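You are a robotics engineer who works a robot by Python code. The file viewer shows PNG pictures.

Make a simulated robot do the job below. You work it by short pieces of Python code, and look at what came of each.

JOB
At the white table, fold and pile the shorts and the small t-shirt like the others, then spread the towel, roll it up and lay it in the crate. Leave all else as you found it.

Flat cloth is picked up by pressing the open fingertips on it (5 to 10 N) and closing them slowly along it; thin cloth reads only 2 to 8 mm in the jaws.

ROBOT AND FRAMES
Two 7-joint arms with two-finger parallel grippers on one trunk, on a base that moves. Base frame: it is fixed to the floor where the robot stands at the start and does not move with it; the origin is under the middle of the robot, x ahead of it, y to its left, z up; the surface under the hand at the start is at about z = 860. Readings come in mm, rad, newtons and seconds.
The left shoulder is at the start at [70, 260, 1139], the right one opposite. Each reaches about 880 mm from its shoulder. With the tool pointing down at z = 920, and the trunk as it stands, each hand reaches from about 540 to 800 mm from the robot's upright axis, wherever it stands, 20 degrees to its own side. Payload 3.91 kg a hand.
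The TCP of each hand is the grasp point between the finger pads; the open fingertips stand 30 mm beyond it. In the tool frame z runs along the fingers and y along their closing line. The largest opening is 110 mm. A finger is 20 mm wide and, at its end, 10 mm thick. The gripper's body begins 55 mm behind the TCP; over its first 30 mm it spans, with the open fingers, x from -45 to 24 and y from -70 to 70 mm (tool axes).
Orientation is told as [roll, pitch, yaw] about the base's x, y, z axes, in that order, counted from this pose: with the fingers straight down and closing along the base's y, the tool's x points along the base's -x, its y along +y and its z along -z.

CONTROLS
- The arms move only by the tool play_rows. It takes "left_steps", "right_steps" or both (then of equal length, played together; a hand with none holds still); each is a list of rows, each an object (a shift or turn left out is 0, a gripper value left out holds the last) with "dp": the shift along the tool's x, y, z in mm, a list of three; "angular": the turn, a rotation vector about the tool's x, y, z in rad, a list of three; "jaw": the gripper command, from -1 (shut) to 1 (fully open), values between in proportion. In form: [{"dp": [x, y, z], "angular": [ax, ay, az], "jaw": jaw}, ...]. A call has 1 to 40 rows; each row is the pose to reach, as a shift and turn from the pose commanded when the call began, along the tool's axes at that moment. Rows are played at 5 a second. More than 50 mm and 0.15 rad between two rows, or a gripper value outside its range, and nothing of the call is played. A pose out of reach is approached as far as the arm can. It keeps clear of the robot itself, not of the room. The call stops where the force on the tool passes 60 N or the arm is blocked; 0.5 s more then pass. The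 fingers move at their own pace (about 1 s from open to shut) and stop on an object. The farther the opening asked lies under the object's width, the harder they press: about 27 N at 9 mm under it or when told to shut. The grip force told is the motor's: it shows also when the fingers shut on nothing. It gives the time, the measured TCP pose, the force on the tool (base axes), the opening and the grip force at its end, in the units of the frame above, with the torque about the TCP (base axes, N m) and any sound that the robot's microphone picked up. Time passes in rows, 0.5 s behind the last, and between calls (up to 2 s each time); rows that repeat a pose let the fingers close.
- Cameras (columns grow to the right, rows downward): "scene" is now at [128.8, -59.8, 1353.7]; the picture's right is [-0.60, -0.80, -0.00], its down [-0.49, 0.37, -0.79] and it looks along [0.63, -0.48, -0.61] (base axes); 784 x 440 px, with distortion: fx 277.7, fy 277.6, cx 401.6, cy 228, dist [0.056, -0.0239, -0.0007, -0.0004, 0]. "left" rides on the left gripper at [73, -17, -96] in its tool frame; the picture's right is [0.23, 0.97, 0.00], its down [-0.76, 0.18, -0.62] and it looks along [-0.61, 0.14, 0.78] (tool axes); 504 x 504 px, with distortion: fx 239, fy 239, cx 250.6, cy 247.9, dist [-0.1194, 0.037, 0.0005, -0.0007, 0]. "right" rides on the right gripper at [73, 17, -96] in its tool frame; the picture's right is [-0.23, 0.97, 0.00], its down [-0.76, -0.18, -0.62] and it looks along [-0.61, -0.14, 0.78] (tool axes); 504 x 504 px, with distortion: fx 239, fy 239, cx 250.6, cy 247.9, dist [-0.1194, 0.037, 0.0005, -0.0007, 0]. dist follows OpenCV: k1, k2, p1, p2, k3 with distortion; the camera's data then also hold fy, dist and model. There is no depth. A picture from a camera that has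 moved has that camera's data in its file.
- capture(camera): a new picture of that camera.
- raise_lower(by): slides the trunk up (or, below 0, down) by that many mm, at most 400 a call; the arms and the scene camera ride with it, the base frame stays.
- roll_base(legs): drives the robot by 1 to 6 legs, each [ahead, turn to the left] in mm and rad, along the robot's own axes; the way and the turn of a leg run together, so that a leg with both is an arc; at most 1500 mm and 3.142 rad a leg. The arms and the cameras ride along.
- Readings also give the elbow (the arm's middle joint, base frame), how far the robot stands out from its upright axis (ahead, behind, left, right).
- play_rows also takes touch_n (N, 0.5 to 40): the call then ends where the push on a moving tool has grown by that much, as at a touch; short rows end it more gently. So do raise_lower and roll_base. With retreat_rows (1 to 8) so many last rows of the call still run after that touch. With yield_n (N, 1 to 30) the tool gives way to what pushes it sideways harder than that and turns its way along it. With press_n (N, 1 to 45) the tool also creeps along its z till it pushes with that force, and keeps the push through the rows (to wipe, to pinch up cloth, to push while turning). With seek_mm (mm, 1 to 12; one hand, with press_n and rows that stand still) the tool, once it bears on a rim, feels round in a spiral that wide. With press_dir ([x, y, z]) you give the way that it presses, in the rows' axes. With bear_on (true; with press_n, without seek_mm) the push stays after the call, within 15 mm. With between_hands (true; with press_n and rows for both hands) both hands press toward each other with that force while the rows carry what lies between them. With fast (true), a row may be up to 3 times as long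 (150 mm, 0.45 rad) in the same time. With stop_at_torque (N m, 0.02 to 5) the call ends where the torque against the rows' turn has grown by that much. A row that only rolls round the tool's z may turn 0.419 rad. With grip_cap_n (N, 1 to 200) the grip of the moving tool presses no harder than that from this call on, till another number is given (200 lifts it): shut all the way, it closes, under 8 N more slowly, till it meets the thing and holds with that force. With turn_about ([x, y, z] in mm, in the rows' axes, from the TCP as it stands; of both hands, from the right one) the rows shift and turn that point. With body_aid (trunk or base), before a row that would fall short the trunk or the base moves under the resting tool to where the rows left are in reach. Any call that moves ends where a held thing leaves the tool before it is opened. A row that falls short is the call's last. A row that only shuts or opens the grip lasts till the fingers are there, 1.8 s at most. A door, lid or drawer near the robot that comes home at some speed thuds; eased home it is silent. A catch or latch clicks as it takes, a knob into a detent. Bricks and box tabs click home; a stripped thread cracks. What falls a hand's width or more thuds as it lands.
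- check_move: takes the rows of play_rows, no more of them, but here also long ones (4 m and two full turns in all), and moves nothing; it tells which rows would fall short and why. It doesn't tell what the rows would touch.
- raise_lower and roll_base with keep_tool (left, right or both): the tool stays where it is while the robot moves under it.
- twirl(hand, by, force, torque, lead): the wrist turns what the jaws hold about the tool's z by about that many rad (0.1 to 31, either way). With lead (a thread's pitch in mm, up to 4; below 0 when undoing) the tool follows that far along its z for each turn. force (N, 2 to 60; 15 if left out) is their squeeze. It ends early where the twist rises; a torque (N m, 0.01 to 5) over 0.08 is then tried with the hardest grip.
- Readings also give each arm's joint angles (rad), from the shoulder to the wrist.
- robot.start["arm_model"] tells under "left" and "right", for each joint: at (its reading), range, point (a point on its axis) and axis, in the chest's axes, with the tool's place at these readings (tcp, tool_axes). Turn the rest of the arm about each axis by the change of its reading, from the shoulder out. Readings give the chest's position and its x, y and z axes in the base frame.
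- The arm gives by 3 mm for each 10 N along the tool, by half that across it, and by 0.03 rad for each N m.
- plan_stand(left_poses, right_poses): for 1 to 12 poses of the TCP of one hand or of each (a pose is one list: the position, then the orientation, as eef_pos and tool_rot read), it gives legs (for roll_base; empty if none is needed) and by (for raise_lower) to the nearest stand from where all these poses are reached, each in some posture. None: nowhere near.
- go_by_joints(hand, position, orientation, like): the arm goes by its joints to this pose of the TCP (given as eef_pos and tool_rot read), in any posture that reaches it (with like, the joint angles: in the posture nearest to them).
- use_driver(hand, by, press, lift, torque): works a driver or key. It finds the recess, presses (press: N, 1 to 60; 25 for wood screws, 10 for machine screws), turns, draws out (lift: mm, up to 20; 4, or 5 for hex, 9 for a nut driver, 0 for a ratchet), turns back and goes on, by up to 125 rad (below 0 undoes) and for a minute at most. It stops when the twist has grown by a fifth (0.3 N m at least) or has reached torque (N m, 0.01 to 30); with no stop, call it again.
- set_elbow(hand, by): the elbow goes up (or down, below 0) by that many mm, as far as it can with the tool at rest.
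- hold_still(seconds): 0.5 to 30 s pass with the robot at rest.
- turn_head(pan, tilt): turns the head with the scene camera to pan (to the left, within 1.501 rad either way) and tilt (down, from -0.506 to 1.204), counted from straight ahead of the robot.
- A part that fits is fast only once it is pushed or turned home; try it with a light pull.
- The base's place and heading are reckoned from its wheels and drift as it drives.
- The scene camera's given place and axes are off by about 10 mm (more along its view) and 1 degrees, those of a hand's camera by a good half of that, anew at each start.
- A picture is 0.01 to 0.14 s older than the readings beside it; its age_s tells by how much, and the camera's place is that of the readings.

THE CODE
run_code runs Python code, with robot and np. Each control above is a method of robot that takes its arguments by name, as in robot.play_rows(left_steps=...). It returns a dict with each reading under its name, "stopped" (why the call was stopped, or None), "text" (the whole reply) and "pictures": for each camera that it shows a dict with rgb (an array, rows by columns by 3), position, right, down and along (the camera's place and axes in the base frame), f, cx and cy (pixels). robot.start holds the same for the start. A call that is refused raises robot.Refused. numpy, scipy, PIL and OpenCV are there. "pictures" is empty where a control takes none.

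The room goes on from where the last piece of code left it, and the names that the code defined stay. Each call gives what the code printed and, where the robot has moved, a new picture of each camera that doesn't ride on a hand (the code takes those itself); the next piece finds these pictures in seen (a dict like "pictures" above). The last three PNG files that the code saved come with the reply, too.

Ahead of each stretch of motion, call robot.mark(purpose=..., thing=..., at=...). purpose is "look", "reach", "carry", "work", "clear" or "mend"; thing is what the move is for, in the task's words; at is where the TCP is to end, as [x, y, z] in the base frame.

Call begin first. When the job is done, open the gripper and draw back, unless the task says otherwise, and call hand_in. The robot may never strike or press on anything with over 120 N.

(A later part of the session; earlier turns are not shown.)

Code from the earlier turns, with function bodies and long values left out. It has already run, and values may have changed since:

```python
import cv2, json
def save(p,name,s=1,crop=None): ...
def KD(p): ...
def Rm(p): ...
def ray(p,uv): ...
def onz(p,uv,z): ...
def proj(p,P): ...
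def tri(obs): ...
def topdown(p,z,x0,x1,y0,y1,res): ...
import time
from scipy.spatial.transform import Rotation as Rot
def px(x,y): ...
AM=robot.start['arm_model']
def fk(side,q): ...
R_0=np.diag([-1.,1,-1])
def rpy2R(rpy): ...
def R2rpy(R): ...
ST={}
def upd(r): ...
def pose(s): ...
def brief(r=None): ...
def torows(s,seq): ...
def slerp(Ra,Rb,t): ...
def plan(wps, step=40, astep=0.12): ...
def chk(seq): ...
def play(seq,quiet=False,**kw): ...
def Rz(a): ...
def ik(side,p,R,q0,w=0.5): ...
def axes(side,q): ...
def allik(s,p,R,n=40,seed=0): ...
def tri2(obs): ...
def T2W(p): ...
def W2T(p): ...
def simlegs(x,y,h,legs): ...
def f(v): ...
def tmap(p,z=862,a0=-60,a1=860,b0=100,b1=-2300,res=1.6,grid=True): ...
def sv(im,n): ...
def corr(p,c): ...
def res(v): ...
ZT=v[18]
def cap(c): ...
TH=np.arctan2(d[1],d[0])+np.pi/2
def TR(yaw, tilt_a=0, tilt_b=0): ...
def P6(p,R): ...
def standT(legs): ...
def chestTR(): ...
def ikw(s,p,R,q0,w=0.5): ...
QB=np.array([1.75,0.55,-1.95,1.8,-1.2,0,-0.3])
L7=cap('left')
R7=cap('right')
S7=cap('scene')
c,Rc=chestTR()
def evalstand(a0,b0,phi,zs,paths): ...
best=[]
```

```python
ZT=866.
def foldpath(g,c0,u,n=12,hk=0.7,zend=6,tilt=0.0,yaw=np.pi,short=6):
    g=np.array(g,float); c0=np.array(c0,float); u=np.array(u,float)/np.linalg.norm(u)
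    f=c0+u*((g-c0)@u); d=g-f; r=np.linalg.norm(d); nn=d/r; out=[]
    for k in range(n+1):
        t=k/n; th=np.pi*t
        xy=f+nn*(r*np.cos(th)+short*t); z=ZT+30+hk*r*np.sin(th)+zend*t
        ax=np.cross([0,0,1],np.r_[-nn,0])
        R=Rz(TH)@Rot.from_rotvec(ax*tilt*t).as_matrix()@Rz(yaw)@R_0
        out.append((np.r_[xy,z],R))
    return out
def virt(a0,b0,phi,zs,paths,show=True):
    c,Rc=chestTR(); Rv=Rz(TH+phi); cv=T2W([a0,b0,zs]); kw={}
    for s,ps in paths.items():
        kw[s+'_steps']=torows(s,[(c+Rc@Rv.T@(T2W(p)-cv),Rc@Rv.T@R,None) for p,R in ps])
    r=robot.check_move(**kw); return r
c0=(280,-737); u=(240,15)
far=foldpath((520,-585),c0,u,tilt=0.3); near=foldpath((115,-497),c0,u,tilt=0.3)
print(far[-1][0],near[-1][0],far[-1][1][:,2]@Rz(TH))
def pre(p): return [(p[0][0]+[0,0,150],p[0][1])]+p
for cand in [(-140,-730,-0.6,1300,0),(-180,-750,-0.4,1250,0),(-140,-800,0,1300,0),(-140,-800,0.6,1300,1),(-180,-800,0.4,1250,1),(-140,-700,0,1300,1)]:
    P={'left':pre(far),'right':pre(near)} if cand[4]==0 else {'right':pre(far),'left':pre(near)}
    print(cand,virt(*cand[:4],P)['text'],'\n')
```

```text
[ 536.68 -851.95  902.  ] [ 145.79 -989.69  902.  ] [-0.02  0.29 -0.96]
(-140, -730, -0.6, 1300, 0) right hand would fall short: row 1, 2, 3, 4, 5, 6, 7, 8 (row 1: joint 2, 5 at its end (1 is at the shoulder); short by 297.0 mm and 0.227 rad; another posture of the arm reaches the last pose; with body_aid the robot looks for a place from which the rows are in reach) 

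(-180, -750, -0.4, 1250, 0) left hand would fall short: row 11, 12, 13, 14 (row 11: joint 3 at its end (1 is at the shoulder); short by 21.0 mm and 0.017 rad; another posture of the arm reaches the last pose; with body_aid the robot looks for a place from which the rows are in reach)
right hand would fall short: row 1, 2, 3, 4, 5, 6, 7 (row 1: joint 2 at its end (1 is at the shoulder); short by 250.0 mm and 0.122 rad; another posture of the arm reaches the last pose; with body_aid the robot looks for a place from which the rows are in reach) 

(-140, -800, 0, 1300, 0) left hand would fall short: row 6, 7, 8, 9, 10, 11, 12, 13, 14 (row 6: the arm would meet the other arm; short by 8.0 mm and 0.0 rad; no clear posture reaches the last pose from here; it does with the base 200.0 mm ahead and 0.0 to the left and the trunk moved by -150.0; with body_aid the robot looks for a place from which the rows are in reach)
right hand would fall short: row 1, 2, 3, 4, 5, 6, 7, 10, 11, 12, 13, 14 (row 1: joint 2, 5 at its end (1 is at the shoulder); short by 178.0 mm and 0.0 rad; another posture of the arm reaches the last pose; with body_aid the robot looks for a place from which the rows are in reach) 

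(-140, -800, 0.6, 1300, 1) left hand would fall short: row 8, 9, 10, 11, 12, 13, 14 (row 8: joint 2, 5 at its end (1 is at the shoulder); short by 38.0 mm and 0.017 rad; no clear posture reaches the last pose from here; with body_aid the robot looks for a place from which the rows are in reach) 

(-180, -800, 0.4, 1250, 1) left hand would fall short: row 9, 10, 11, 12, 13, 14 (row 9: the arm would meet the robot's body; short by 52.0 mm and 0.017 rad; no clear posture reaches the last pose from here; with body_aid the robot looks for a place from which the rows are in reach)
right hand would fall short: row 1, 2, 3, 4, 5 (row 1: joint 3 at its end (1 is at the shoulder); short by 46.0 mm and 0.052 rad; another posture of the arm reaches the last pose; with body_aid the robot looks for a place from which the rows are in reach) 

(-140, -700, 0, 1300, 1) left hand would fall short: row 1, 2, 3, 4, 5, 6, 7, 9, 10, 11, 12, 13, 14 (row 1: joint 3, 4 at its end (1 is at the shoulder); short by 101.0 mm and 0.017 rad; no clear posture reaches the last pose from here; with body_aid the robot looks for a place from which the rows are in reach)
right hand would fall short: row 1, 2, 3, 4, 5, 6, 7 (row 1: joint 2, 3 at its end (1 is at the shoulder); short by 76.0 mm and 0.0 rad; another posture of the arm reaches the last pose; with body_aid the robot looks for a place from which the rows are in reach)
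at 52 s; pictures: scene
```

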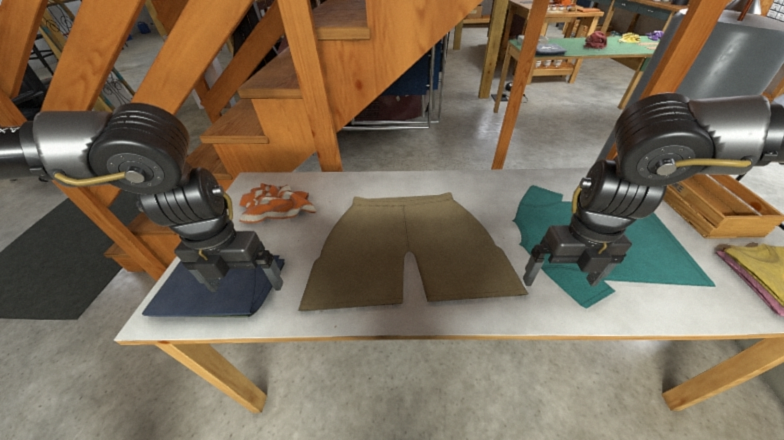

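```python
def _rod(ax,a):
    K=np.array([[0,-ax[2],ax[1]],[ax[2],0,-ax[0]],[-ax[1],ax[0],0]])
    return np.eye(3)+np.sin(a)[:,None,None]*K+(1-np.cos(a))[:,None,None]*(K@K)
def bfk(side,Q):
    m=AM[side]; N=len(Q); R=np.tile(np.eye(3),(N,1,1)); t=np.zeros((N,3)); P=[];A=[]
    for i in range(7):
        p=np.array(m['point'][i]); ax=np.array(m['axis'][i]); ax=ax/np.linalg.norm(ax)
        P.append(R@p+t); A.append(R@ax); Ri=_rod(ax,Q[:,i]-m['at'][i])
        t=t+np.einsum('nij,nj->ni',R,p-Ri@p); R=R@Ri
    return R@np.array(m['tcp'])+t, R@np.array(m['tool_axes']).T, np.stack(P,1), np.stack(A,1)
def bik(side,p,R,Q,it=25,mg=0.05):
    rg=np.array(AM[side]['range']); lo=rg[:,0]+mg; hi=rg[:,1]-mg; lo[3]=0.35; Q=np.clip(Q.copy(),lo,hi)
    for k in range(it):
        t,Rq,P,A=bfk(side,Q)
        e=np.c_[p-t,300*Rot.from_matrix(R@Rq.transpose(0,2,1)).as_rotvec()]
        J=np.concatenate([np.cross(A,t[:,None]-P),300*A],2).transpose(0,2,1)
        def step(J): return np.einsum('nij,ni->nj',J,np.linalg.solve(J@J.transpose(0,2,1)+400*np.eye(6),e[...,None])[...,0])
        dq=step(J); blk=((Q<=lo+1e-6)&(dq<0))|((Q>=hi-1e-6)&(dq>0)); dq=step(J*(~blk)[:,None,:])
        dq*=np.minimum(1,0.4/(np.abs(dq).max(1)+1e-9))[:,None]; Q=np.clip(Q+dq,lo,hi)
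    t,Rq,P,A=bfk(side,Q)
    return Q,np.linalg.norm(np.c_[p-t,300*Rot.from_matrix(R@Rq.transpose(0,2,1)).as_rotvec()],axis=1),np.concatenate([P,t[:,None]],1)
def armpts(P): 
    seg=[(2,3),(3,4),(4,5),(5,6),(6,7)]
    return np.concatenate([P[:,a:a+1]+(P[:,b:b+1]-P[:,a:a+1])*np.linspace(0,0.75,4)[None,:,None] for a,b in seg],1)
def scan(C,paths):
    # C: N x (a0,b0,phi,zs); paths in table frame positions, world rotations
    N=len(C); Rv=Rot.from_euler('z',C[:,2:3]).as_matrix(); cv=C[:,[0,1,3]]; err={}; pts={}
    for s,ps in paths.items():
        Q=np.tile(QB,(N,1)); E=[];PP=[]
        for i,(p,R) in enumerate(ps):
            pl=np.einsum('nji,nj->ni',Rv,p-cv); Rl=Rv.transpose(0,2,1)@(Rz(-TH)@R)
            Q,e,P=bik(s,pl,Rl,Q,it=30 if i==0 else 12); E.append(e); PP.append(armpts(P))
        err[s]=np.max(E,0); pts[s]=np.stack(PP,1)
    def body(X):
        X=X[:,:,4:]; d1=np.linalg.norm(np.maximum(np.abs(X-[10,0,50])-[130,190,250],0),axis=-1)
        return d1.min((1,2))
    bd=np.min([body(x) for x in pts.values()],0)
    aa=np.linalg.norm(pts['left'][:,:,:,None]-pts['right'][:,:,None],axis=-1).min((1,2,3)) if len(pts)==2 else np.full(N,999)
    return np.max(list(err.values()),0),bd,aa
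import itertools
C=np.array(list(itertools.product([-90,-140,-190,-240,-290],np.arange(-1050,-400,50),np.arange(-1.2,1.21,0.2),[1200,1280,1360])))
print(len(C)); t0=time.time()
def lean(path,ta): return [(p,Rz(TH)@Rot.from_rotvec([0,-ta,0]).as_matrix()@Rz(-TH)@R) for p,R in path]
for assign in(0,1):
  for ta_f,ta_n in((0,0),(0.5,0)):
    far=lean(foldpath((520,-585),c0,u,n=4,hk=0.6),ta_f); near=lean(foldpath((115,-497),c0,u,n=4,hk=0.6),ta_n)
    P={'left':far,'right':near} if assign==0 else {'right':far,'left':near}
    e,bd,aa=scan(C,P); sc=e+np.maximum(0,80-bd)+np.maximum(0,150-aa)
    print(assign,ta_f,ta_n,time.time()-t0)
    for i in np.argsort(sc)[:6]: print('  ',C[i],e[i].round(),bd[i].round(),aa[i].round())
```

```text
2535
0 0 0 2.619454860687256
   [ -90.  -450.    -0.8 1360. ] 40.0 95.0 286.0
   [ -90.  -500.    -0.6 1360. ] 52.0 88.0 272.0
   [ -90.  -450.    -0.8 1280. ] 56.0 81.0 286.0
   [ -90.  -450.    -0.6 1200. ] 56.0 83.0 269.0
   [-140.  -450.    -0.8 1280. ] 59.0 110.0 268.0
   [-140.  -500.    -0.6 1280. ] 60.0 107.0 249.0
0 0.5 0 5.133084297180176
   [-140.  -500.    -0.4 1200. ] 34.0 112.0 227.0
   [ -90.  -450.    -0.6 1200. ] 37.0 83.0 260.0
   [ -90.  -450.    -0.8 1360. ] 37.0 95.0 274.0
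   [ -90.  -450.    -0.6 1280. ] 41.0 82.0 268.0
   [ -90.  -500.    -0.6 1360. ] 42.0 88.0 264.0
   [-140.  -450.    -0.8 1360. ] 43.0 124.0 269.0
1 0 0 7.67824387550354
   [  -90.  -1050.      0.8  1280. ] 57.0 103.0 260.0
   [  -90.  -1000.      0.6  1200. ] 58.0 87.0 240.0
   [  -90. -1050.     1.  1360.] 62.0 109.0 292.0
   [  -90.  -1000.      0.8  1360. ] 62.0 105.0 274.0
   [ -90.  -950.     0.6 1360. ] 64.0 99.0 255.0
   [  -90.  -1000.      0.6  1280. ] 68.0 98.0 246.0
1 0.5 0 10.20340347290039
   [  -90.  -1050.      0.6  1200. ] 38.0 104.0 217.0
   [  -90.  -1050.      0.8  1280. ] 50.0 103.0 247.0
   [-140.  -950.     0.4 1280. ] 51.0 130.0 160.0
   [  -90.  -1050.      0.6  1280. ] 51.0 103.0 209.0
   [  -90.  -1000.      0.6  1280. ] 51.0 98.0 243.0
   [ -90.  -950.     0.4 1280. ] 53.0 94.0 188.0
at 52 s; pictures: none, as the robot has not moved
```

```python
A0=[-110,-150,-190,-230,-270]; B0=np.arange(-1000,-450,50); PH=np.round(np.arange(-1.0,1.01,0.1),1); ZS=[1240,1300,1358]
C=np.array(list(itertools.product(A0,B0,ZS,PH)))[:,[0,1,3,2]]
outl=[]
for assign in(0,1):
  for ta_f in(0,0.35):
    far=lean(foldpath((520,-585),c0,u,n=4,hk=0.7,tilt=0.25),ta_f); near=foldpath((115,-497),c0,u,n=4,hk=0.7,tilt=0.25)
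    sc=[]
    for sl in(slice(0,3),slice(2,5)):
        P={'left':far[sl],'right':near[sl]} if assign==0 else {'right':far[sl],'left':near[sl]}
        e,bd,aa=scan(C,P); sc.append((e+np.maximum(0,90-bd)+np.maximum(0,170-aa)).reshape(-1,len(PH)))
    tot=sc[0][:,:,None]+sc[1][:,None,:]+10*np.abs(PH[:,None]-PH[None])
    for i in np.argsort(tot.reshape(len(tot),-1).min(1))[:6]:
        j,k=np.unravel_index(tot[i].argmin(),tot[i].shape); print(assign,ta_f,C[i*len(PH)][[0,1,3]],PH[j],PH[k],sc[0][i,j].round(),sc[1][i,k].round())
```

```text
0 0 [-110. -550. 1358.] -0.3 -1.0 34.0 0.0
0 0 [-150. -550. 1240.] -0.3 -1.0 41.0 0.0
0 0 [-110. -500. 1240.] -0.4 -1.0 36.0 7.0
0 0 [-110. -600. 1358.] -0.2 -0.9 44.0 0.0
0 0 [-150. -550. 1300.] -0.3 -1.0 39.0 5.0
0 0 [-110. -550. 1300.] -0.3 -1.0 47.0 0.0
0 0.35 [-110. -500. 1358.] -0.4 -1.0 17.0 0.0
0 0.35 [-150. -500. 1300.] -0.4 -1.0 21.0 3.0
0 0.35 [-150. -550. 1358.] -0.3 -1.0 25.0 0.0
0 0.35 [-150. -500. 1240.] -0.4 -1.0 26.0 0.0
0 0.35 [-110. -500. 1300.] -0.4 -1.0 28.0 0.0
0 0.35 [-150. -550. 1240.] -0.2 -0.9 30.0 0.0
1 0 [ -110. -1000.  1240.] 1.0 0.3 0.0 59.0
1 0 [-110. -950. 1240.] 0.8 0.2 0.0 66.0
1 0 [ -110. -1000.  1300.] 1.0 0.3 0.0 67.0
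1 0 [ -110. -1000.  1358.] 1.0 0.4 10.0 63.0
1 0 [-110. -950. 1358.] 0.9 0.3 0.0 76.0
1 0 [-110. -950. 1300.] 0.9 0.3 0.0 82.0
1 0.35 [ -150. -1000.  1240.] 0.9 0.3 0.0 45.0
1 0.35 [ -150. -1000.  1300.] 1.0 0.3 0.0 45.0
1 0.35 [ -110. -1000.  1358.] 1.0 0.3 0.0 46.0
1 0.35 [ -110. -1000.  1300.] 0.9 0.3 0.0 51.0
1 0.35 [ -150. -1000.  1358.] 1.0 0.3 5.0 50.0
1 0.35 [ -110. -1000.  1240.] 0.9 0.3 0.0 59.0
at 52 s; pictures: none, as the robot has not moved
```

```python
xs=np.arange(900,-100,-50); ys=np.arange(400,-1000,-50)
X,Y=np.meshgrid(xs,ys,indexing='ij')
def wsmap(z,R):
    p=np.c_[X.ravel(),Y.ravel(),np.full(X.size,z)]; N=len(p); ok=np.zeros(N,int)
    for bit,seeds in((1,[QB,[1.9,-0.2,-2.4,1.2,-0.6,0.4,-0.5],[1.0,1.2,-1.5,1.5,-1.2,0,-0.3]]),(2,[[0.5,0,0,1.4,0,-1.9,2.9],[0.5,0,0,1.4,0,-1.9,-2.9],[0.5,0,0.6,1.4,0,-1.9,-2.5]])):
        for q in seeds:
            Q,e,P=bik('right',p,np.tile(R,(N,1,1)),np.tile(np.array(q,float),(N,1)),it=50,mg=0.03); ok|=(e<2)*bit
    return ok.reshape(X.shape)
ms=[wsmap(z,Rz(np.pi)@R_0) for z in(-250,-380,-520)]
print('     '+'   '.join([''.join('|' if y==0 else ('s' if y==-250 else ' ') for y in ys)]*3))
for i,x in enumerate(xs): print('%4d '%x+'   '.join(''.join('.BA#'[v] for v in m[i]) for m in ms))
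```

```text
|    s                         |    s                         |    s              
 900 ............................   ............................   ............................
 850 ............................   ............................   ............................
 800 ............................   ............................   ............................
 750 ............AAAA............   ............................   ............................
 700 ........AAABBBBBAAA.........   .........AAA###AAA..........   ............................
 650 ........BBBBBBBBBB#AA.......   ........A##########A........   ..........AA####A...........
 600 .......BBBBBBBBBBBBB#A......   ........###BBBBB#####A......   ........A##########A........
 550 ......BBBBBBBBBBBBBBBBAA....   .......##BBBBBBBBBB###A.....   .......A#############.......
 500 ......BBBBBBBBBBBBBBBBBA....   ......#BBBBBBBBBBBBB###A....   ......################......
 450 ......BBBBBBBBBBBBBBBBBBA...   ......BBBBBBBBBBBBBBBB##A...   ......#################.....
 400 ......BBBBBBBBBBBBBBBBBBBA..   ......BBBBBBBBBBBBBBBB###...   ......##################....
 350 ......BBBBBBB..BBBB.B..BBA..   ......BBBBBBBBBBBBBBBBB##A..   .....A##################....
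 300 ......BBBB.......BBBBBBBBBA.   ......BBBBBBBBBBBBBBBBBB##..   .....A###################...
 250 .......BB.........BBBBBBBB#.   .......BBBB.....BBBBBBBB##..   .....A###################...
 200 ........B..........BBBBBBB#.   ........BB.......BBBBBBB###.   ....#A####################..
 150 ...................BBBBBBB#.   ..................BBBBBB###.   ....#AA###################..
 100 ...................#BBBBBBB.   ..................#BBBBBB##.   ....#AAAA##AA#############..
  50 ...................##BBBBBB.   ..................BBBBBBB##.   ....##AAAAA###############..
   0 ...................##BBBBB#.   ..................BBBBBBB#A.   ....##AAAA###B############..
 -50 ...................BB#BBBB#.   .................##BBBBB##A.   ....###A####BB############..
at 52 s; pictures: none, as the robot has not moved
```

```python
A0=[-110,-150,-190,-230]; B0=np.arange(-700,-350,40); PH=np.round(np.arange(-1.1,0.11,0.1),1); ZS=[1200,1280,1358,1425]
C=np.array(list(itertools.product(A0,B0,ZS,PH)))[:,[0,1,3,2]]
for ta_f,ta_n,tl in((0.4,-0.35,0),(0.65,-0.35,0),(0.65,-0.6,0),(0.65,-0.35,0.25),(0.4,-0.6,0)):
    far=lean(foldpath((520,-585),c0,u,n=4,hk=0.7,tilt=tl),ta_f); near=lean(foldpath((120,-497),c0,u,n=4,hk=0.6,tilt=tl),ta_n)
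    sc=[]
    for sl in(slice(0,3),slice(2,5)):
        e,bd,aa=scan(C,{'left':far[sl],'right':near[sl]}); sc.append((e+np.maximum(0,90-bd)+np.maximum(0,160-aa)).reshape(-1,len(PH)))
    tot=sc[0][:,:,None]+sc[1][:,None,:]+20*np.abs(PH[:,None]-PH[None])
    for i in np.argsort(tot.reshape(len(tot),-1).min(1))[:5]:
        j,k=np.unravel_index(tot[i].argmin(),tot[i].shape); print(ta_f,ta_n,tl,C[i*len(PH)][[0,1,3]],PH[j],PH[k],sc[0][i,j].round(),sc[1][i,k].round())
```

```text
0.4 -0.35 0 [-110. -500. 1200.] -0.3 -0.7 0.0 0.0
0.4 -0.35 0 [-110. -460. 1200.] -0.4 -0.8 0.0 0.0
0.4 -0.35 0 [-110. -540. 1280.] -0.2 -0.6 0.0 0.0
0.4 -0.35 0 [-110. -500. 1280.] -0.3 -0.7 0.0 0.0
0.4 -0.35 0 [-110. -420. 1200.] -0.5 -0.9 0.0 0.0
0.65 -0.35 0 [-150. -580. 1200.] -0.1 -0.3 0.0 0.0
0.65 -0.35 0 [-110. -540. 1200.] -0.2 -0.4 0.0 0.0
0.65 -0.35 0 [-110. -500. 1200.] -0.3 -0.6 0.0 0.0
0.65 -0.35 0 [-110. -460. 1200.] -0.4 -0.7 0.0 0.0
0.65 -0.35 0 [-110. -540. 1280.] -0.2 -0.5 0.0 1.0
0.65 -0.6 0 [-110. -540. 1280.] -0.2 -0.5 10.0 5.0
0.65 -0.6 0 [-110. -580. 1280.] -0.1 -0.3 18.0 3.0
0.65 -0.6 0 [-110. -540. 1358.] -0.2 -0.6 16.0 6.0
0.65 -0.6 0 [-110. -500. 1280.] -0.3 -0.7 7.0 15.0
0.65 -0.6 0 [-110. -580. 1358.] -0.1 -0.5 23.0 0.0
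0.65 -0.35 0.25 [-150. -580. 1280.] -0.1 -0.7 0.0 0.0
0.65 -0.35 0.25 [-110. -540. 1280.] -0.2 -0.8 0.0 0.0
0.65 -0.35 0.25 [-110. -500. 1280.] -0.3 -0.9 0.0 0.0
0.65 -0.35 0.25 [-150. -540. 1280.] -0.2 -0.8 0.0 0.0
0.65 -0.35 0.25 [-110. -580. 1358.] -0.1 -0.7 0.0 1.0
0.4 -0.6 0 [-110. -580. 1200.] -0.1 -0.5 0.0 0.0
0.4 -0.6 0 [-110. -540. 1200.] -0.2 -0.6 0.0 0.0
0.4 -0.6 0 [-110. -500. 1200.] -0.3 -0.7 0.0 0.0
0.4 -0.6 0 [-110. -580. 1280.] -0.1 -0.5 0.0 0.0
0.4 -0.6 0 [-110. -540. 1280.] -0.2 -0.6 0.0 0.0
at 52 s; pictures: none, as the robot has not moved
```

```python
far=lean(foldpath((520,-585),c0,u,n=8,hk=0.75,tilt=0.1),0.5); near=lean(foldpath((120,-497),c0,u,n=8,hk=0.65,tilt=0.2),-0.35)
def pre(p,h=100): return [(p[0][0]+[0,0,h],p[0][1])]+p
def post(p,h=100): return p+[(p[-1][0]+[0,0,h],p[-1][1])]
for a0,b0,zs,p1,p2 in[(-130,-530,1260,-0.2,-0.7),(-140,-560,1260,-0.12,-0.65),(-130,-560,1300,-0.12,-0.7),(-120,-560,1358,-0.1,-0.7)]:
    print((a0,b0,zs,p1,p2))
    print(' 1:',virt(a0,b0,p1,zs,{'left':pre(far[:5]),'right':pre(near[:5])})['text'])
    print(' 2:',virt(a0,b0,p2,zs,{'left':post(far[4:]),'right':post(near[4:])})['text'])
```

```text
(-130, -530, 1260, -0.2, -0.7)
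 1: every row is in reach
 2: every row is in reach
(-140, -560, 1260, -0.12, -0.65)
 1: every row is in reach
 2: every row is in reach
(-130, -560, 1300, -0.12, -0.7)
 1: every row is in reach
 2: every row is in reach
(-120, -560, 1358, -0.1, -0.7)
 1: every row is in reach
 2: every row is in reach
at 52 s; pictures: scene
```

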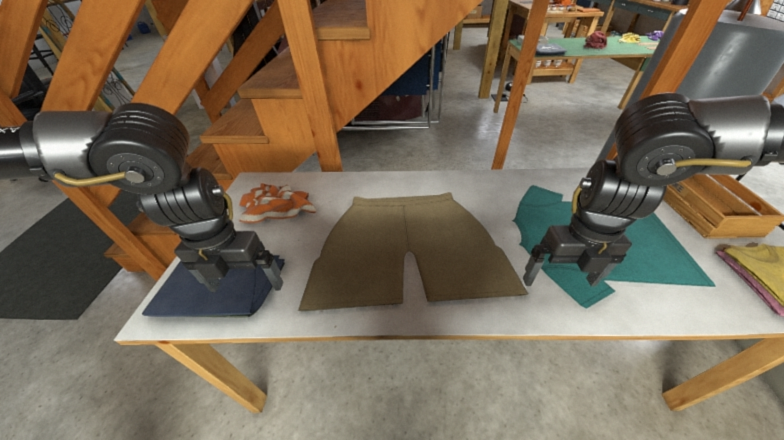

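```python
def baseT():
    c,Rc=chestTR(); p=W2T(c); return np.array([p[0],p[1],np.arctan2(Rc[1,0],Rc[0,0])-TH])
def legs_to(a,b,phi,back=False):
    x,y,h=baseT(); d=np.array([a-x,b-y]); az=np.arctan2(d[1],d[0]); L=np.linalg.norm(d)
    if back: az+=np.pi; L=-L
    wr=lambda t:(t+np.pi)%(2*np.pi)-np.pi
    return [[0.,float(wr(az-h))],[float(L),0.],[0.,float(wr(phi-az))]]
legs=legs_to(-125,-560,-0.1); print(legs)
robot.mark(purpose='reach',thing='the shorts',at=T2W([350,-300,1120]).tolist())
r=upd(robot.roll_base(legs=legs)); brief(r); print(baseT())
upd(robot.turn_head(pan=-0.1,tilt=1.1))
S8=cap('scene'); sv(tmap(S8,ZT,b1=-1400,res=1.1),'f.png')
```

```text
[[0.0, 0.44468859450055254], [381.98333472233855, 0.0], [0.0, -0.5244788106314968]]
left [599.3, -680.9, 1119.7] [0.0, 0.0, -2.526] F [-0.1, -0.2, -0.2] gap 110.0 gf 0.0 elb [390.0, -584.0, 1436.0] q [1.881, 0.777, -1.943, 2.044, -1.339, 0.127, -0.311]
right [946.2, -1170.4, 1120.1] [0.002, -0.002, -2.524] F [0.3, -0.1, 0.2] gap 110.0 gf 0.1 elb [956.0, -1398.0, 1452.0] q [1.929, 0.71, -2.032, 2.002, -1.26, 0.155, -0.339]
t 58.2 base [385.2, -1195.5, 0.598] out [580.0, 280.0, 580.0, 560.0] chest [384.7, -1197.2, 1358.3]
[-121.89 -563.07   -0.1 ]
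at 59 s; pictures: scene, f.png
```

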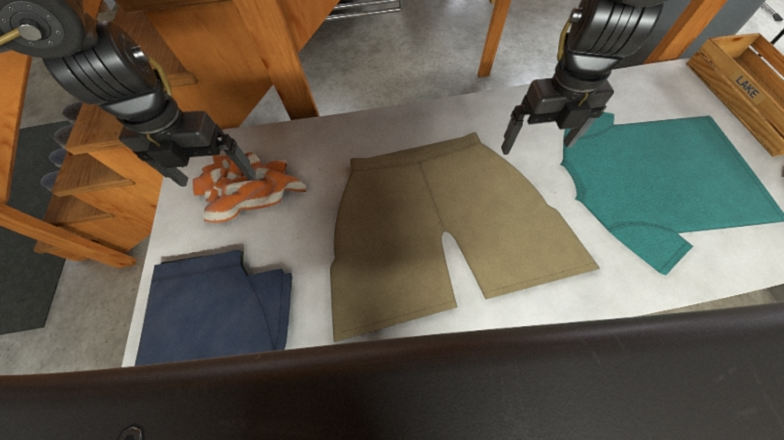

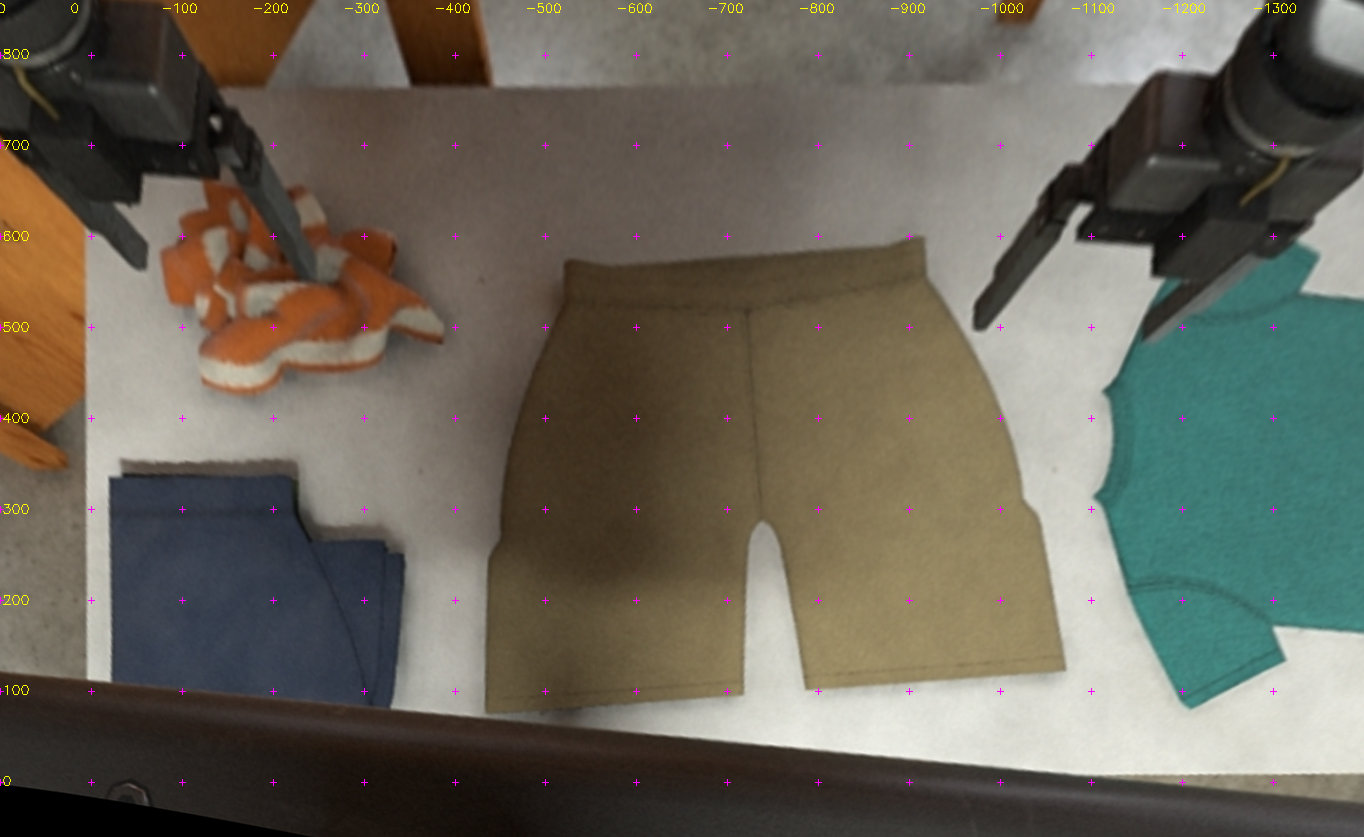

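```python
def J(mm): return float(np.clip(mm/55-1,-1,1))
def tp(a,b,h,R):
    return T2W([a,b,ZT+h+10*abs(R[2,0])])-30*R[:,2]
def tipT(s):
    p,R=pose(s); q=W2T(p+30*R[:,2]); q[2]-=ZT+10*abs(R[2,0]); return q
def smooth(seq,k=2):
    out={}
    for s,q in seq.items():
        P=np.array([pose(s)[0]]+[x[0] for x in q])
        for _ in range(k): P[1:-1]=0.25*P[:-2]+0.5*P[1:-1]+0.25*P[2:]
        out[s]=[(P[i+1],x[1],x[2]) for i,x in enumerate(q)]
    return out
RL=TR(np.pi+0.06,0.3); RR=TR(np.pi+0.06,-0.3)
seq=smooth(plan({'left':[(tp(520,-555,90,RL),RL,J(54)),(tp(532,-565,15,RL),RL,J(54))],'right':[(tp(125,-490,90,RR),RR,J(54)),(tp(112,-478,15,RR),RR,J(54))]},step=[42,25]))
r=chk(seq)
if 'every row' in r['text']:
    robot.mark(purpose='reach',thing="the shorts' left seam",at=seq['left'][-1][0].tolist())
    r=play(seq)
def hands(n='g.png'):
    L=cap('left');R=cap('right'); sv(cv2.resize(np.hstack([L['rgb'],R['rgb']]),None,fx=1.5,fy=1.5,interpolation=cv2.INTER_CUBIC),n); return L,R
L,R=hands(); print(tipT('left'),tipT('right'))
```

```text
check(16 rows): every row is in reach
left [881.2, -785.6, 912.4] [0.021, 0.297, -2.388] F [-0.3, -0.1, 0.3] gap 54.3 gf 0.0 elb [625.0, -771.0, 1280.0] q [1.401, -0.04, -2.082, 0.967, -0.941, -0.143, -0.332]
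right [516.9, -976.5, 913.0] [-0.016, -0.3, -2.382] F [-0.2, 0.0, -0.1] gap 54.6 gf 0.0 elb [756.9, -1050.0, 1253.0] q [1.293, -0.401, -2.028, 1.58, -1.134, 0.03, 0.251]
t 63.2 base [385.2, -1195.5, 0.598] out [700.0, 280.0, 320.0, 340.0] chest [384.7, -1197.8, 1358.2]
>> left joints allow a turn about the tool's z of: [2.967, -5.236]
>> right joints allow a turn about the tool's z of: [2.793, -3.142]
[ 531.83 -564.72   14.79] [ 112.07 -478.21   15.39]
at 63 s; pictures: scene, g.png
```

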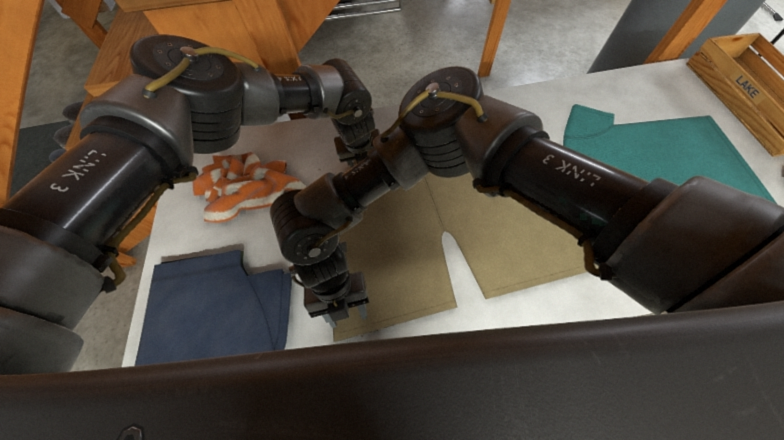

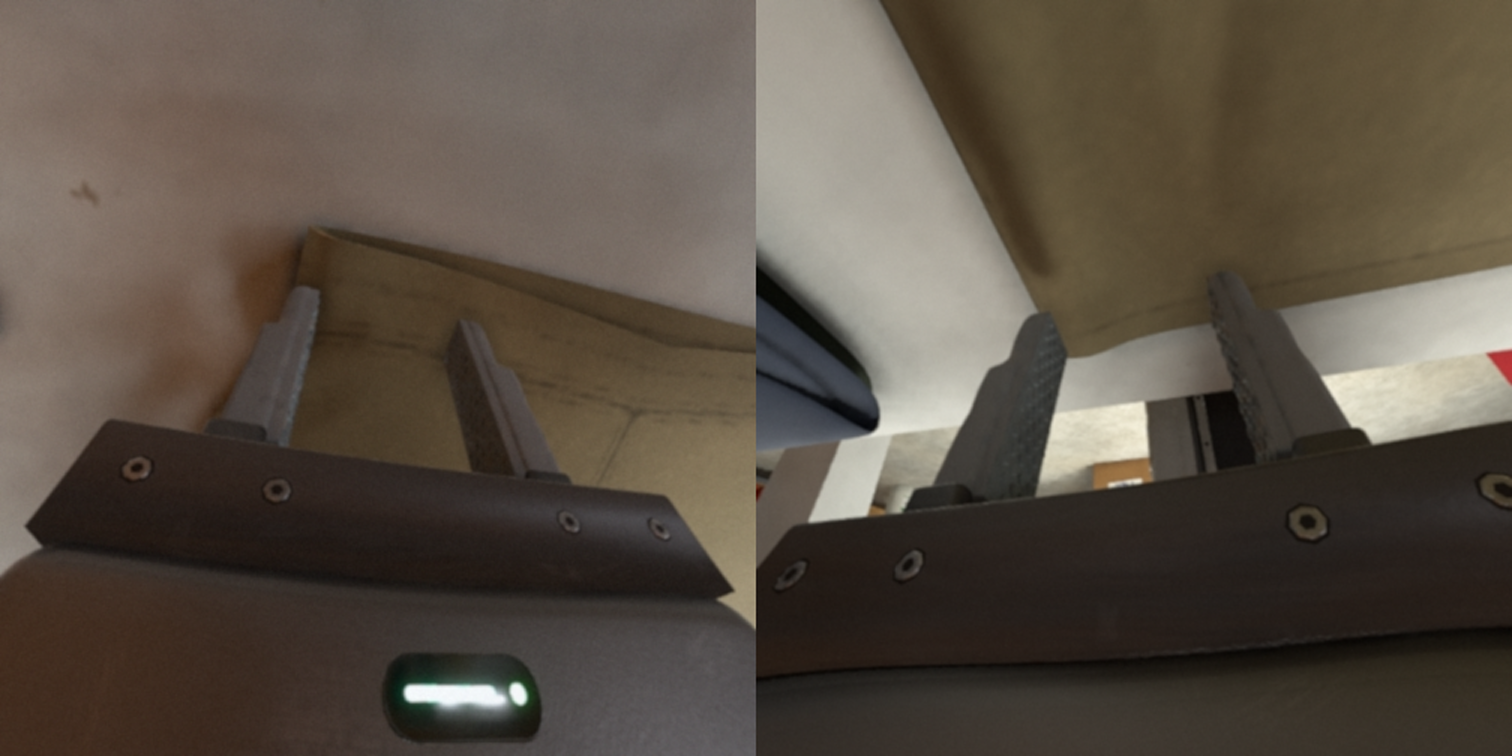

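```python
robot.mark(purpose='reach',thing="the shorts' left seam",at=(pose('left')[0]-[0,0,13]).tolist())
seq={}
for s in('left','right'):
    p,R=pose(s); seq[s]=[(p-[0,0,d],R,None) for d in(4,8,8,8,8)]
r=play(seq,press_n=7); print(tipT('left'),tipT('right'))
L,R=hands()
```

```text
left [883.3, -783.5, 896.1] [0.019, 0.298, -2.388] F [-1.1, -1.2, 3.1] gap 54.3 gf 0.1 elb [626.0, -780.0, 1266.0] q [1.365, -0.061, -2.1, 0.894, -0.913, -0.127, -0.365]
right [513.9, -978.9, 894.4] [-0.017, -0.3, -2.382] F [0.6, 1.0, 1.8] gap 54.3 gf 0.0 elb [751.0, -1052.0, 1240.0] q [1.255, -0.407, -2.063, 1.539, -1.114, 0.012, 0.223]
t 64.5 base [385.1, -1195.5, 0.598] out [700.0, 280.0, 320.0, 340.0] chest [384.3, -1198.2, 1358.3]
>> left joints allow a turn about the tool's z of: [2.967, -4.538]
>> right joints allow a turn about the tool's z of: [2.793, -3.142]
[ 534.81 -564.39   -1.51] [ 108.22 -478.1    -3.21]
at 65 s; pictures: scene, g.png
```

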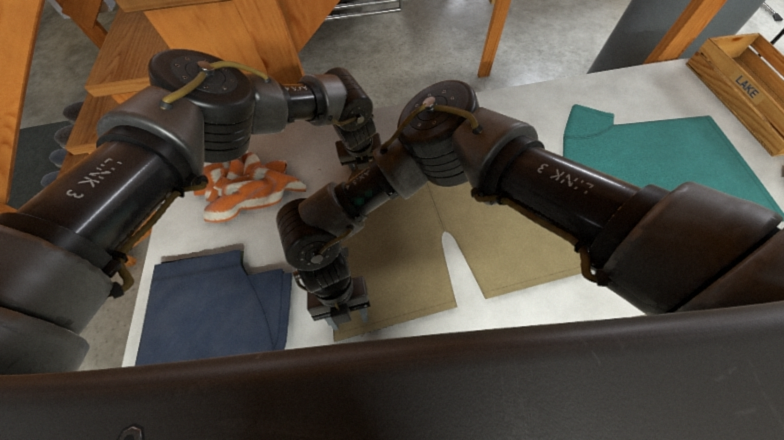

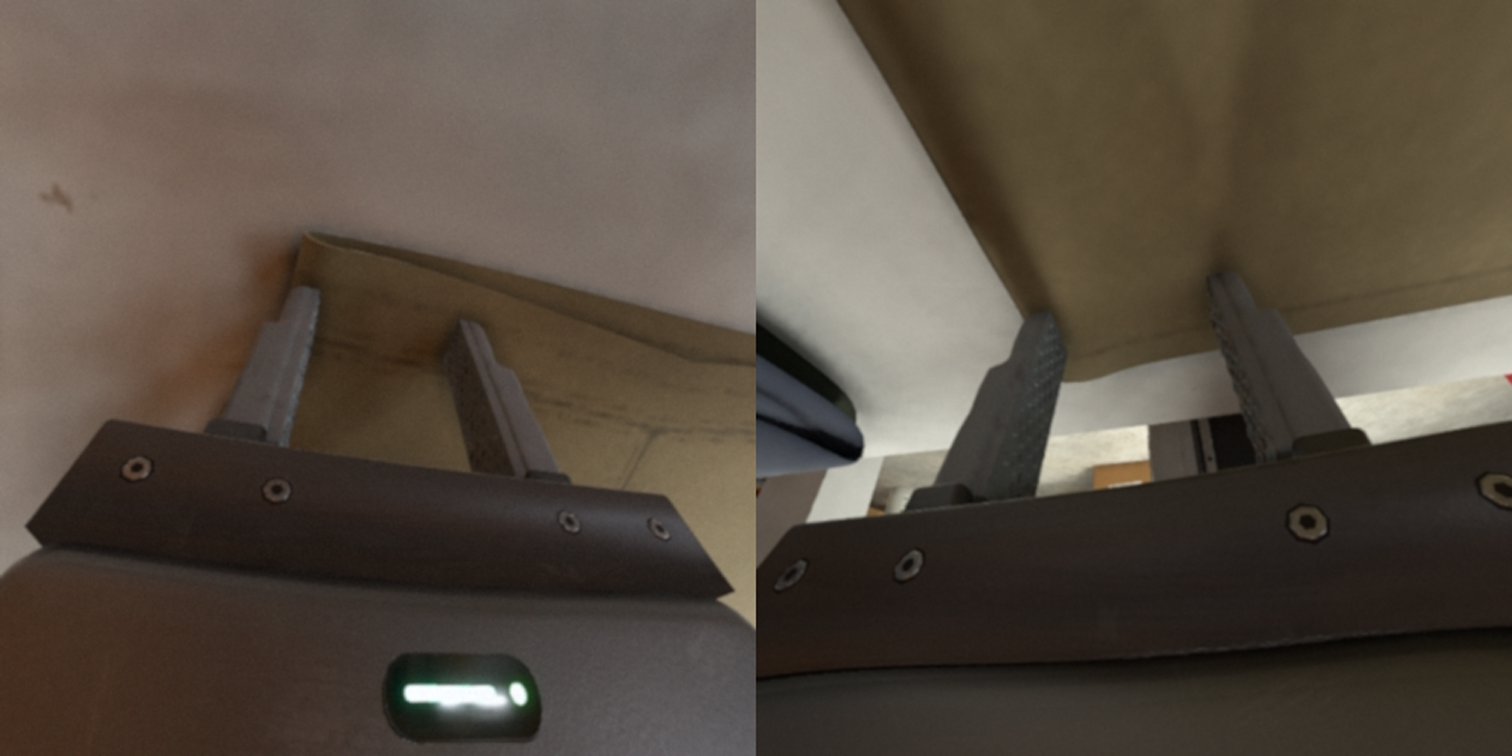

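```python
ZT=862.
def pinchseq(sides,shift,n=8,pre=3,post=2,w=None):
    seq={}
    for s in sides:
        p,R=pose(s); g=ST[s+'_finger_gap']; sh=shift[s] if isinstance(shift,dict) else shift
        q=[(p,R,None)]*pre
        for k in range(1,n+1): q.append((p+R[:,1]*sh*(g-6)/2*k/n,R,J(g*(1-k/n))))
        q+=[(q[-1][0],R,-1)]*post; seq[s]=q
    return seq
robot.mark(purpose='work',thing="pinch the shorts' left seam",at=(pose('left')[0]+pose('left')[1][:,1]*22).tolist())
r=play(pinchseq(['left','right'],0.9),press_n=7); print(tipT('left'),tipT('right'))
L,R=hands()
```

```text
left [898.2, -799.2, 895.7] [0.017, 0.297, -2.386] F [-3.5, 0.2, 7.5] gap 7.5 gf 4.0 elb [637.0, -807.0, 1260.0] q [1.346, -0.138, -2.105, 0.773, -0.927, -0.086, -0.387]
right [527.2, -993.8, 893.9] [-0.023, -0.298, -2.381] F [1.0, 2.5, 5.4] gap 3.7 gf 26.6 elb [770.0, -1063.0, 1239.0] q [1.26, -0.351, -2.063, 1.613, -1.107, -0.021, 0.23]
t 67.5 base [385.2, -1195.5, 0.598] out [710.0, 280.0, 320.0, 330.0] chest [383.5, -1197.9, 1358.2]
>> left joints allow a turn about the tool's z of: [2.967, -4.712]
>> right joints allow a turn about the tool's z of: [2.793, -3.316]
[ 536.18 -585.92    2.09] [ 108.95 -497.89    0.29]
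at 67 s; pictures: scene, g.png
```

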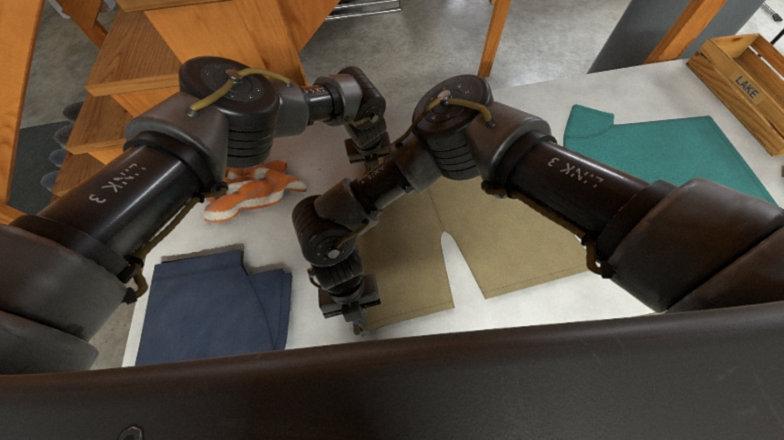

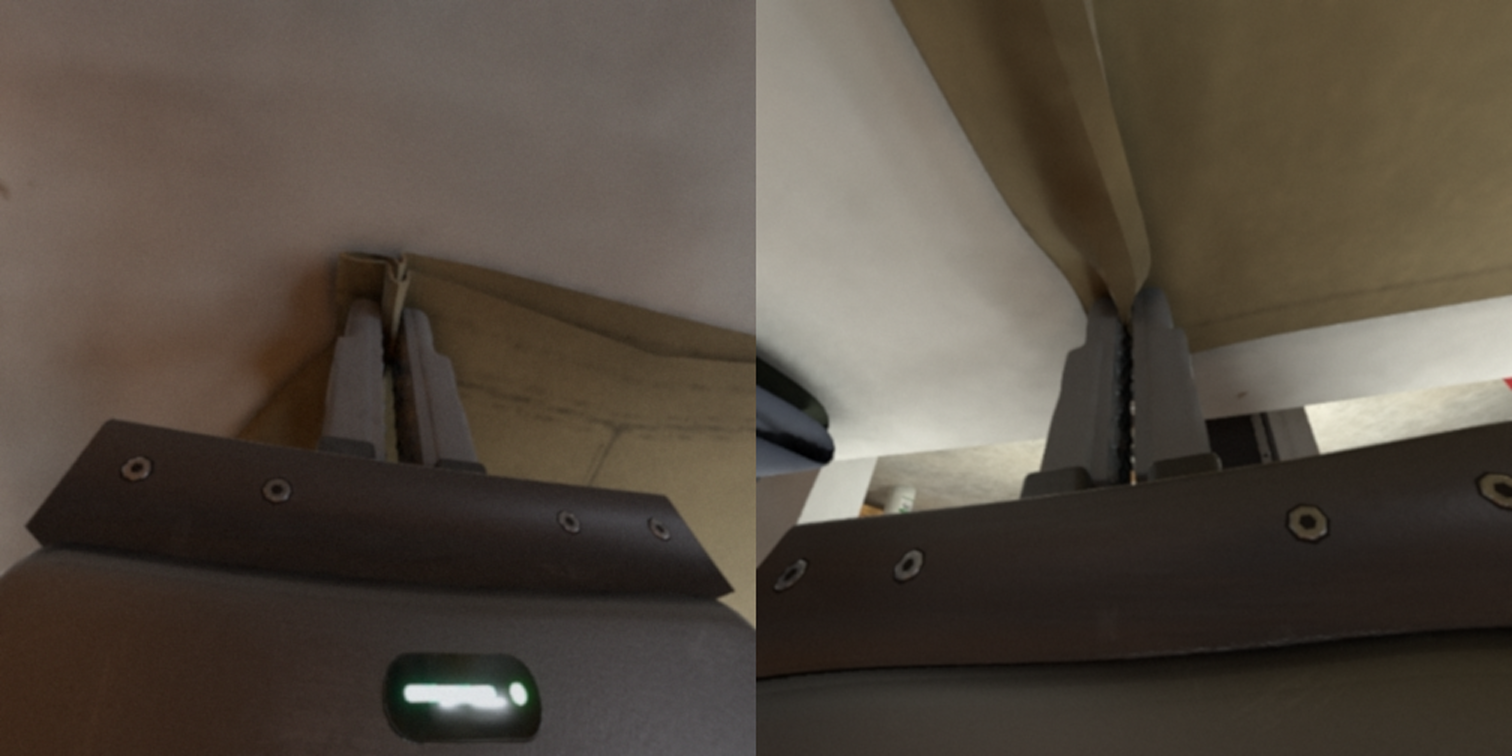

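```python
def arc(g,c0,u,ts,hk,zend,short,Rf,h0=0):
    g=np.array(g[:2],float); c0=np.array(c0,float); u=np.array(u,float)/np.linalg.norm(u)
    f=c0+u*((g-c0)@u); d=g-f; r=np.linalg.norm(d); nn=d/r; out=[]
    for t in ts:
        th=np.pi*t; xy=f+nn*(r*np.cos(th)+short*t); R=Rf(t)
        out.append((tp(xy[0],xy[1],h0*(1-t)+hk*r*np.sin(th)+zend*t,R),R,-1))
    return out
c0=(287,-738); u=(233,16); gL=tipT('left'); gR=tipT('right')
fL=lambda t:TR(np.pi+0.06,0.3+0.2*t,0.12*t); fR=lambda t:TR(np.pi+0.06,-0.3,0.3*t)
ts=np.r_[0.015,np.linspace(0.05,0.5,11)]
seq={'left':arc(gL,c0,u,ts,0.85,12,8,fL,2),'right':arc(gR,c0,u,ts,0.75,12,8,fR,1)}
r=chk(seq)
if 'every row' in r['text']:
    robot.mark(purpose='work',thing='fold the shorts leg over leg',at=seq['left'][-1][0].tolist())
    r=play(seq)
L,R=hands(); print(tipT('left'),tipT('right'))
```

```text
check(12 rows): every row is in reach
left [988.2, -897.3, 1012.6] [-0.035, 0.407, -2.391] F [-1.1, -0.7, -0.3] gap 7.0 gf 2.9 elb [647.0, -896.0, 1220.0] q [1.091, -0.375, -0.721, 0.569, -0.668, -1.339, -1.583]
right [701.5, -1176.4, 1086.9] [-0.169, -0.293, -2.363] F [0.7, 0.4, -0.9] gap 3.7 gf 27.3 elb [961.0, -1306.0, 1395.0] q [1.7, 0.494, -1.847, 2.51, -1.115, 0.138, 0.265]
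t 73.1 base [385.1, -1195.5, 0.598] out [710.0, 280.0, 340.0, 490.0] chest [384.7, -1197.1, 1358.2]
>> left joints allow a turn about the tool's z of: [0.698, -0.175]
>> right joints allow a turn about the tool's z of: [2.793, -3.142]
[ 545.54 -717.21  119.11] [ 125.89 -745.54  193.7 ]
at 73 s; pictures: scene, g.png
```

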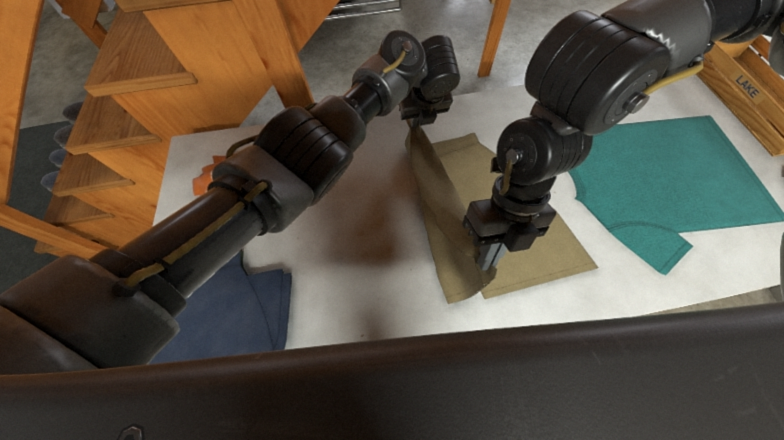

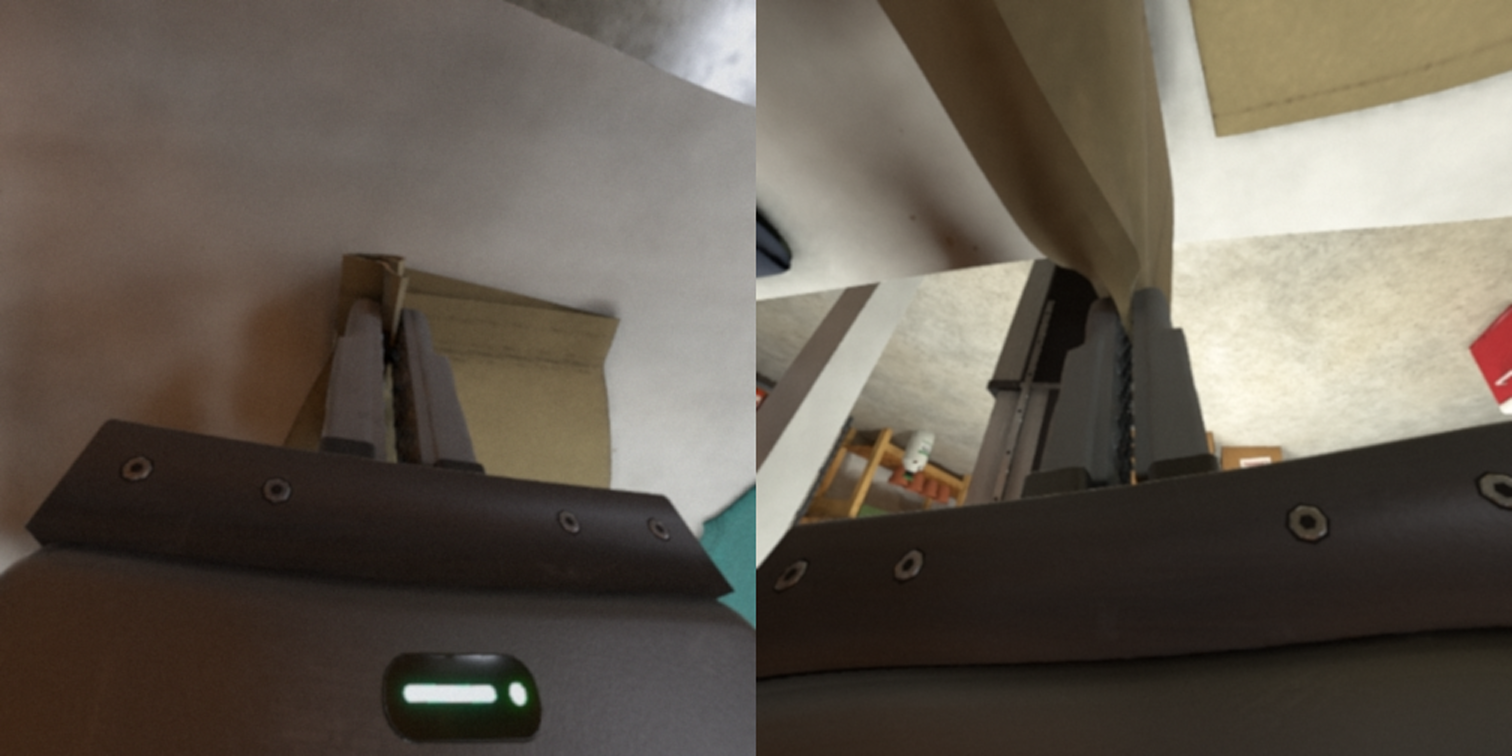

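```python
robot.mark(purpose='work',thing='fold the shorts leg over leg',at=pose('left')[0].tolist())
r=upd(robot.roll_base(legs=[[0,-0.6]],keep_tool='both')); brief(r); print(baseT(),tipT('left'),tipT('right'))
ts=np.linspace(0.5,1,12)[1:]
fL=lambda t:TR(np.pi+0.06,0.3+0.2*t,0.06+0.4*(t-0.5)); fR=lambda t:TR(np.pi+0.06,-0.3+0.4*(t-0.5),0.15+0.6*(t-0.5))
seq={'left':arc(gL,c0,u,ts,0.85,16,8,fL,2),'right':arc(gR,c0,u,ts,0.75,16,8,fR,1)}
r=chk(seq)
```

```text
left [987.9, -897.3, 1012.6] [-0.037, 0.401, -2.395] F [-1.0, -0.5, -0.3] gap 7.0 gf 2.4 elb [688.0, -943.0, 1059.0] q [0.581, -0.03, 0.211, 1.576, -1.04, -2.018, -1.641]
right [701.9, -1176.1, 1086.7] [-0.171, -0.286, -2.367] F [0.5, 0.2, -0.7] gap 3.7 gf 27.0 elb [823.0, -1385.0, 1411.0] q [1.735, -0.117, -1.82, 1.909, -1.189, 0.389, -0.29]
t 79.3 base [386.3, -1199.8, -0.003] out [640.0, 280.0, 360.0, 320.0] chest [384.9, -1197.7, 1358.1]
[-122.06 -563.58   -0.7 ] [ 545.15 -717.01  119.1 ] [ 126.61 -745.46  193.52]
check(11 rows): every row is in reach
at 79 s; pictures: scene
```

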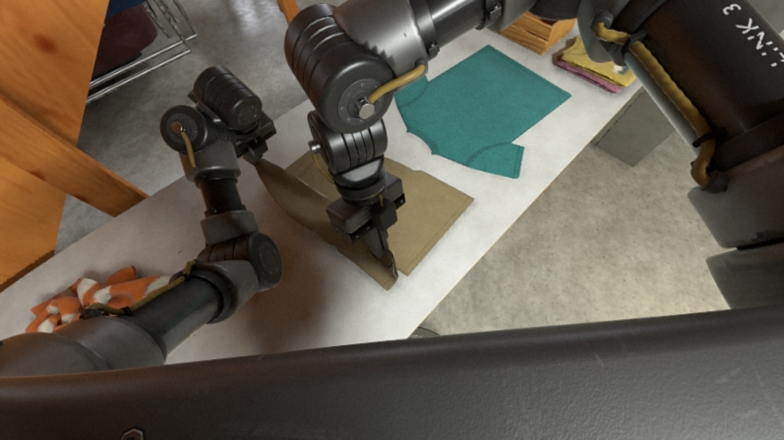

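```python
robot.mark(purpose='work',thing='fold the shorts leg over leg',at=seq['left'][-1][0].tolist())
r=play(seq)
L,R=hands(); print(tipT('left'),tipT('right'))
S=cap('scene'); sv(tmap(S,ZT+6,a0=0,a1=700,b0=-550,b1=-1250,res=0.7),'f.png')
```

```text
left [1079.2, -998.2, 908.5] [-0.253, 0.508, -2.454] F [-1.0, -1.5, 0.5] gap 7.0 gf 2.8 elb [784.0, -968.0, 1171.0] q [0.998, -0.017, -0.819, 0.527, -0.571, -1.396, -1.316]
right [874.2, -1366.7, 905.6] [-0.456, -0.072, -2.367] F [0.6, 0.9, 1.0] gap 3.5 gf 27.0 elb [813.0, -1563.0, 1290.0] q [1.428, 0.347, -2.136, 1.325, -0.894, 0.466, -1.3]
t 82.2 base [386.3, -1199.8, -0.003] out [740.0, 280.0, 330.0, 450.0] chest [385.0, -1198.4, 1358.5]
>> left joints allow a turn about the tool's z of: [1.92, -5.585]
>> right joints allow a turn about the tool's z of: [4.538, -1.92]
[ 553.26 -847.28   16.26] [ 142.73 -993.59   16.02]
at 82 s; pictures: scene, g.png, f.png
```

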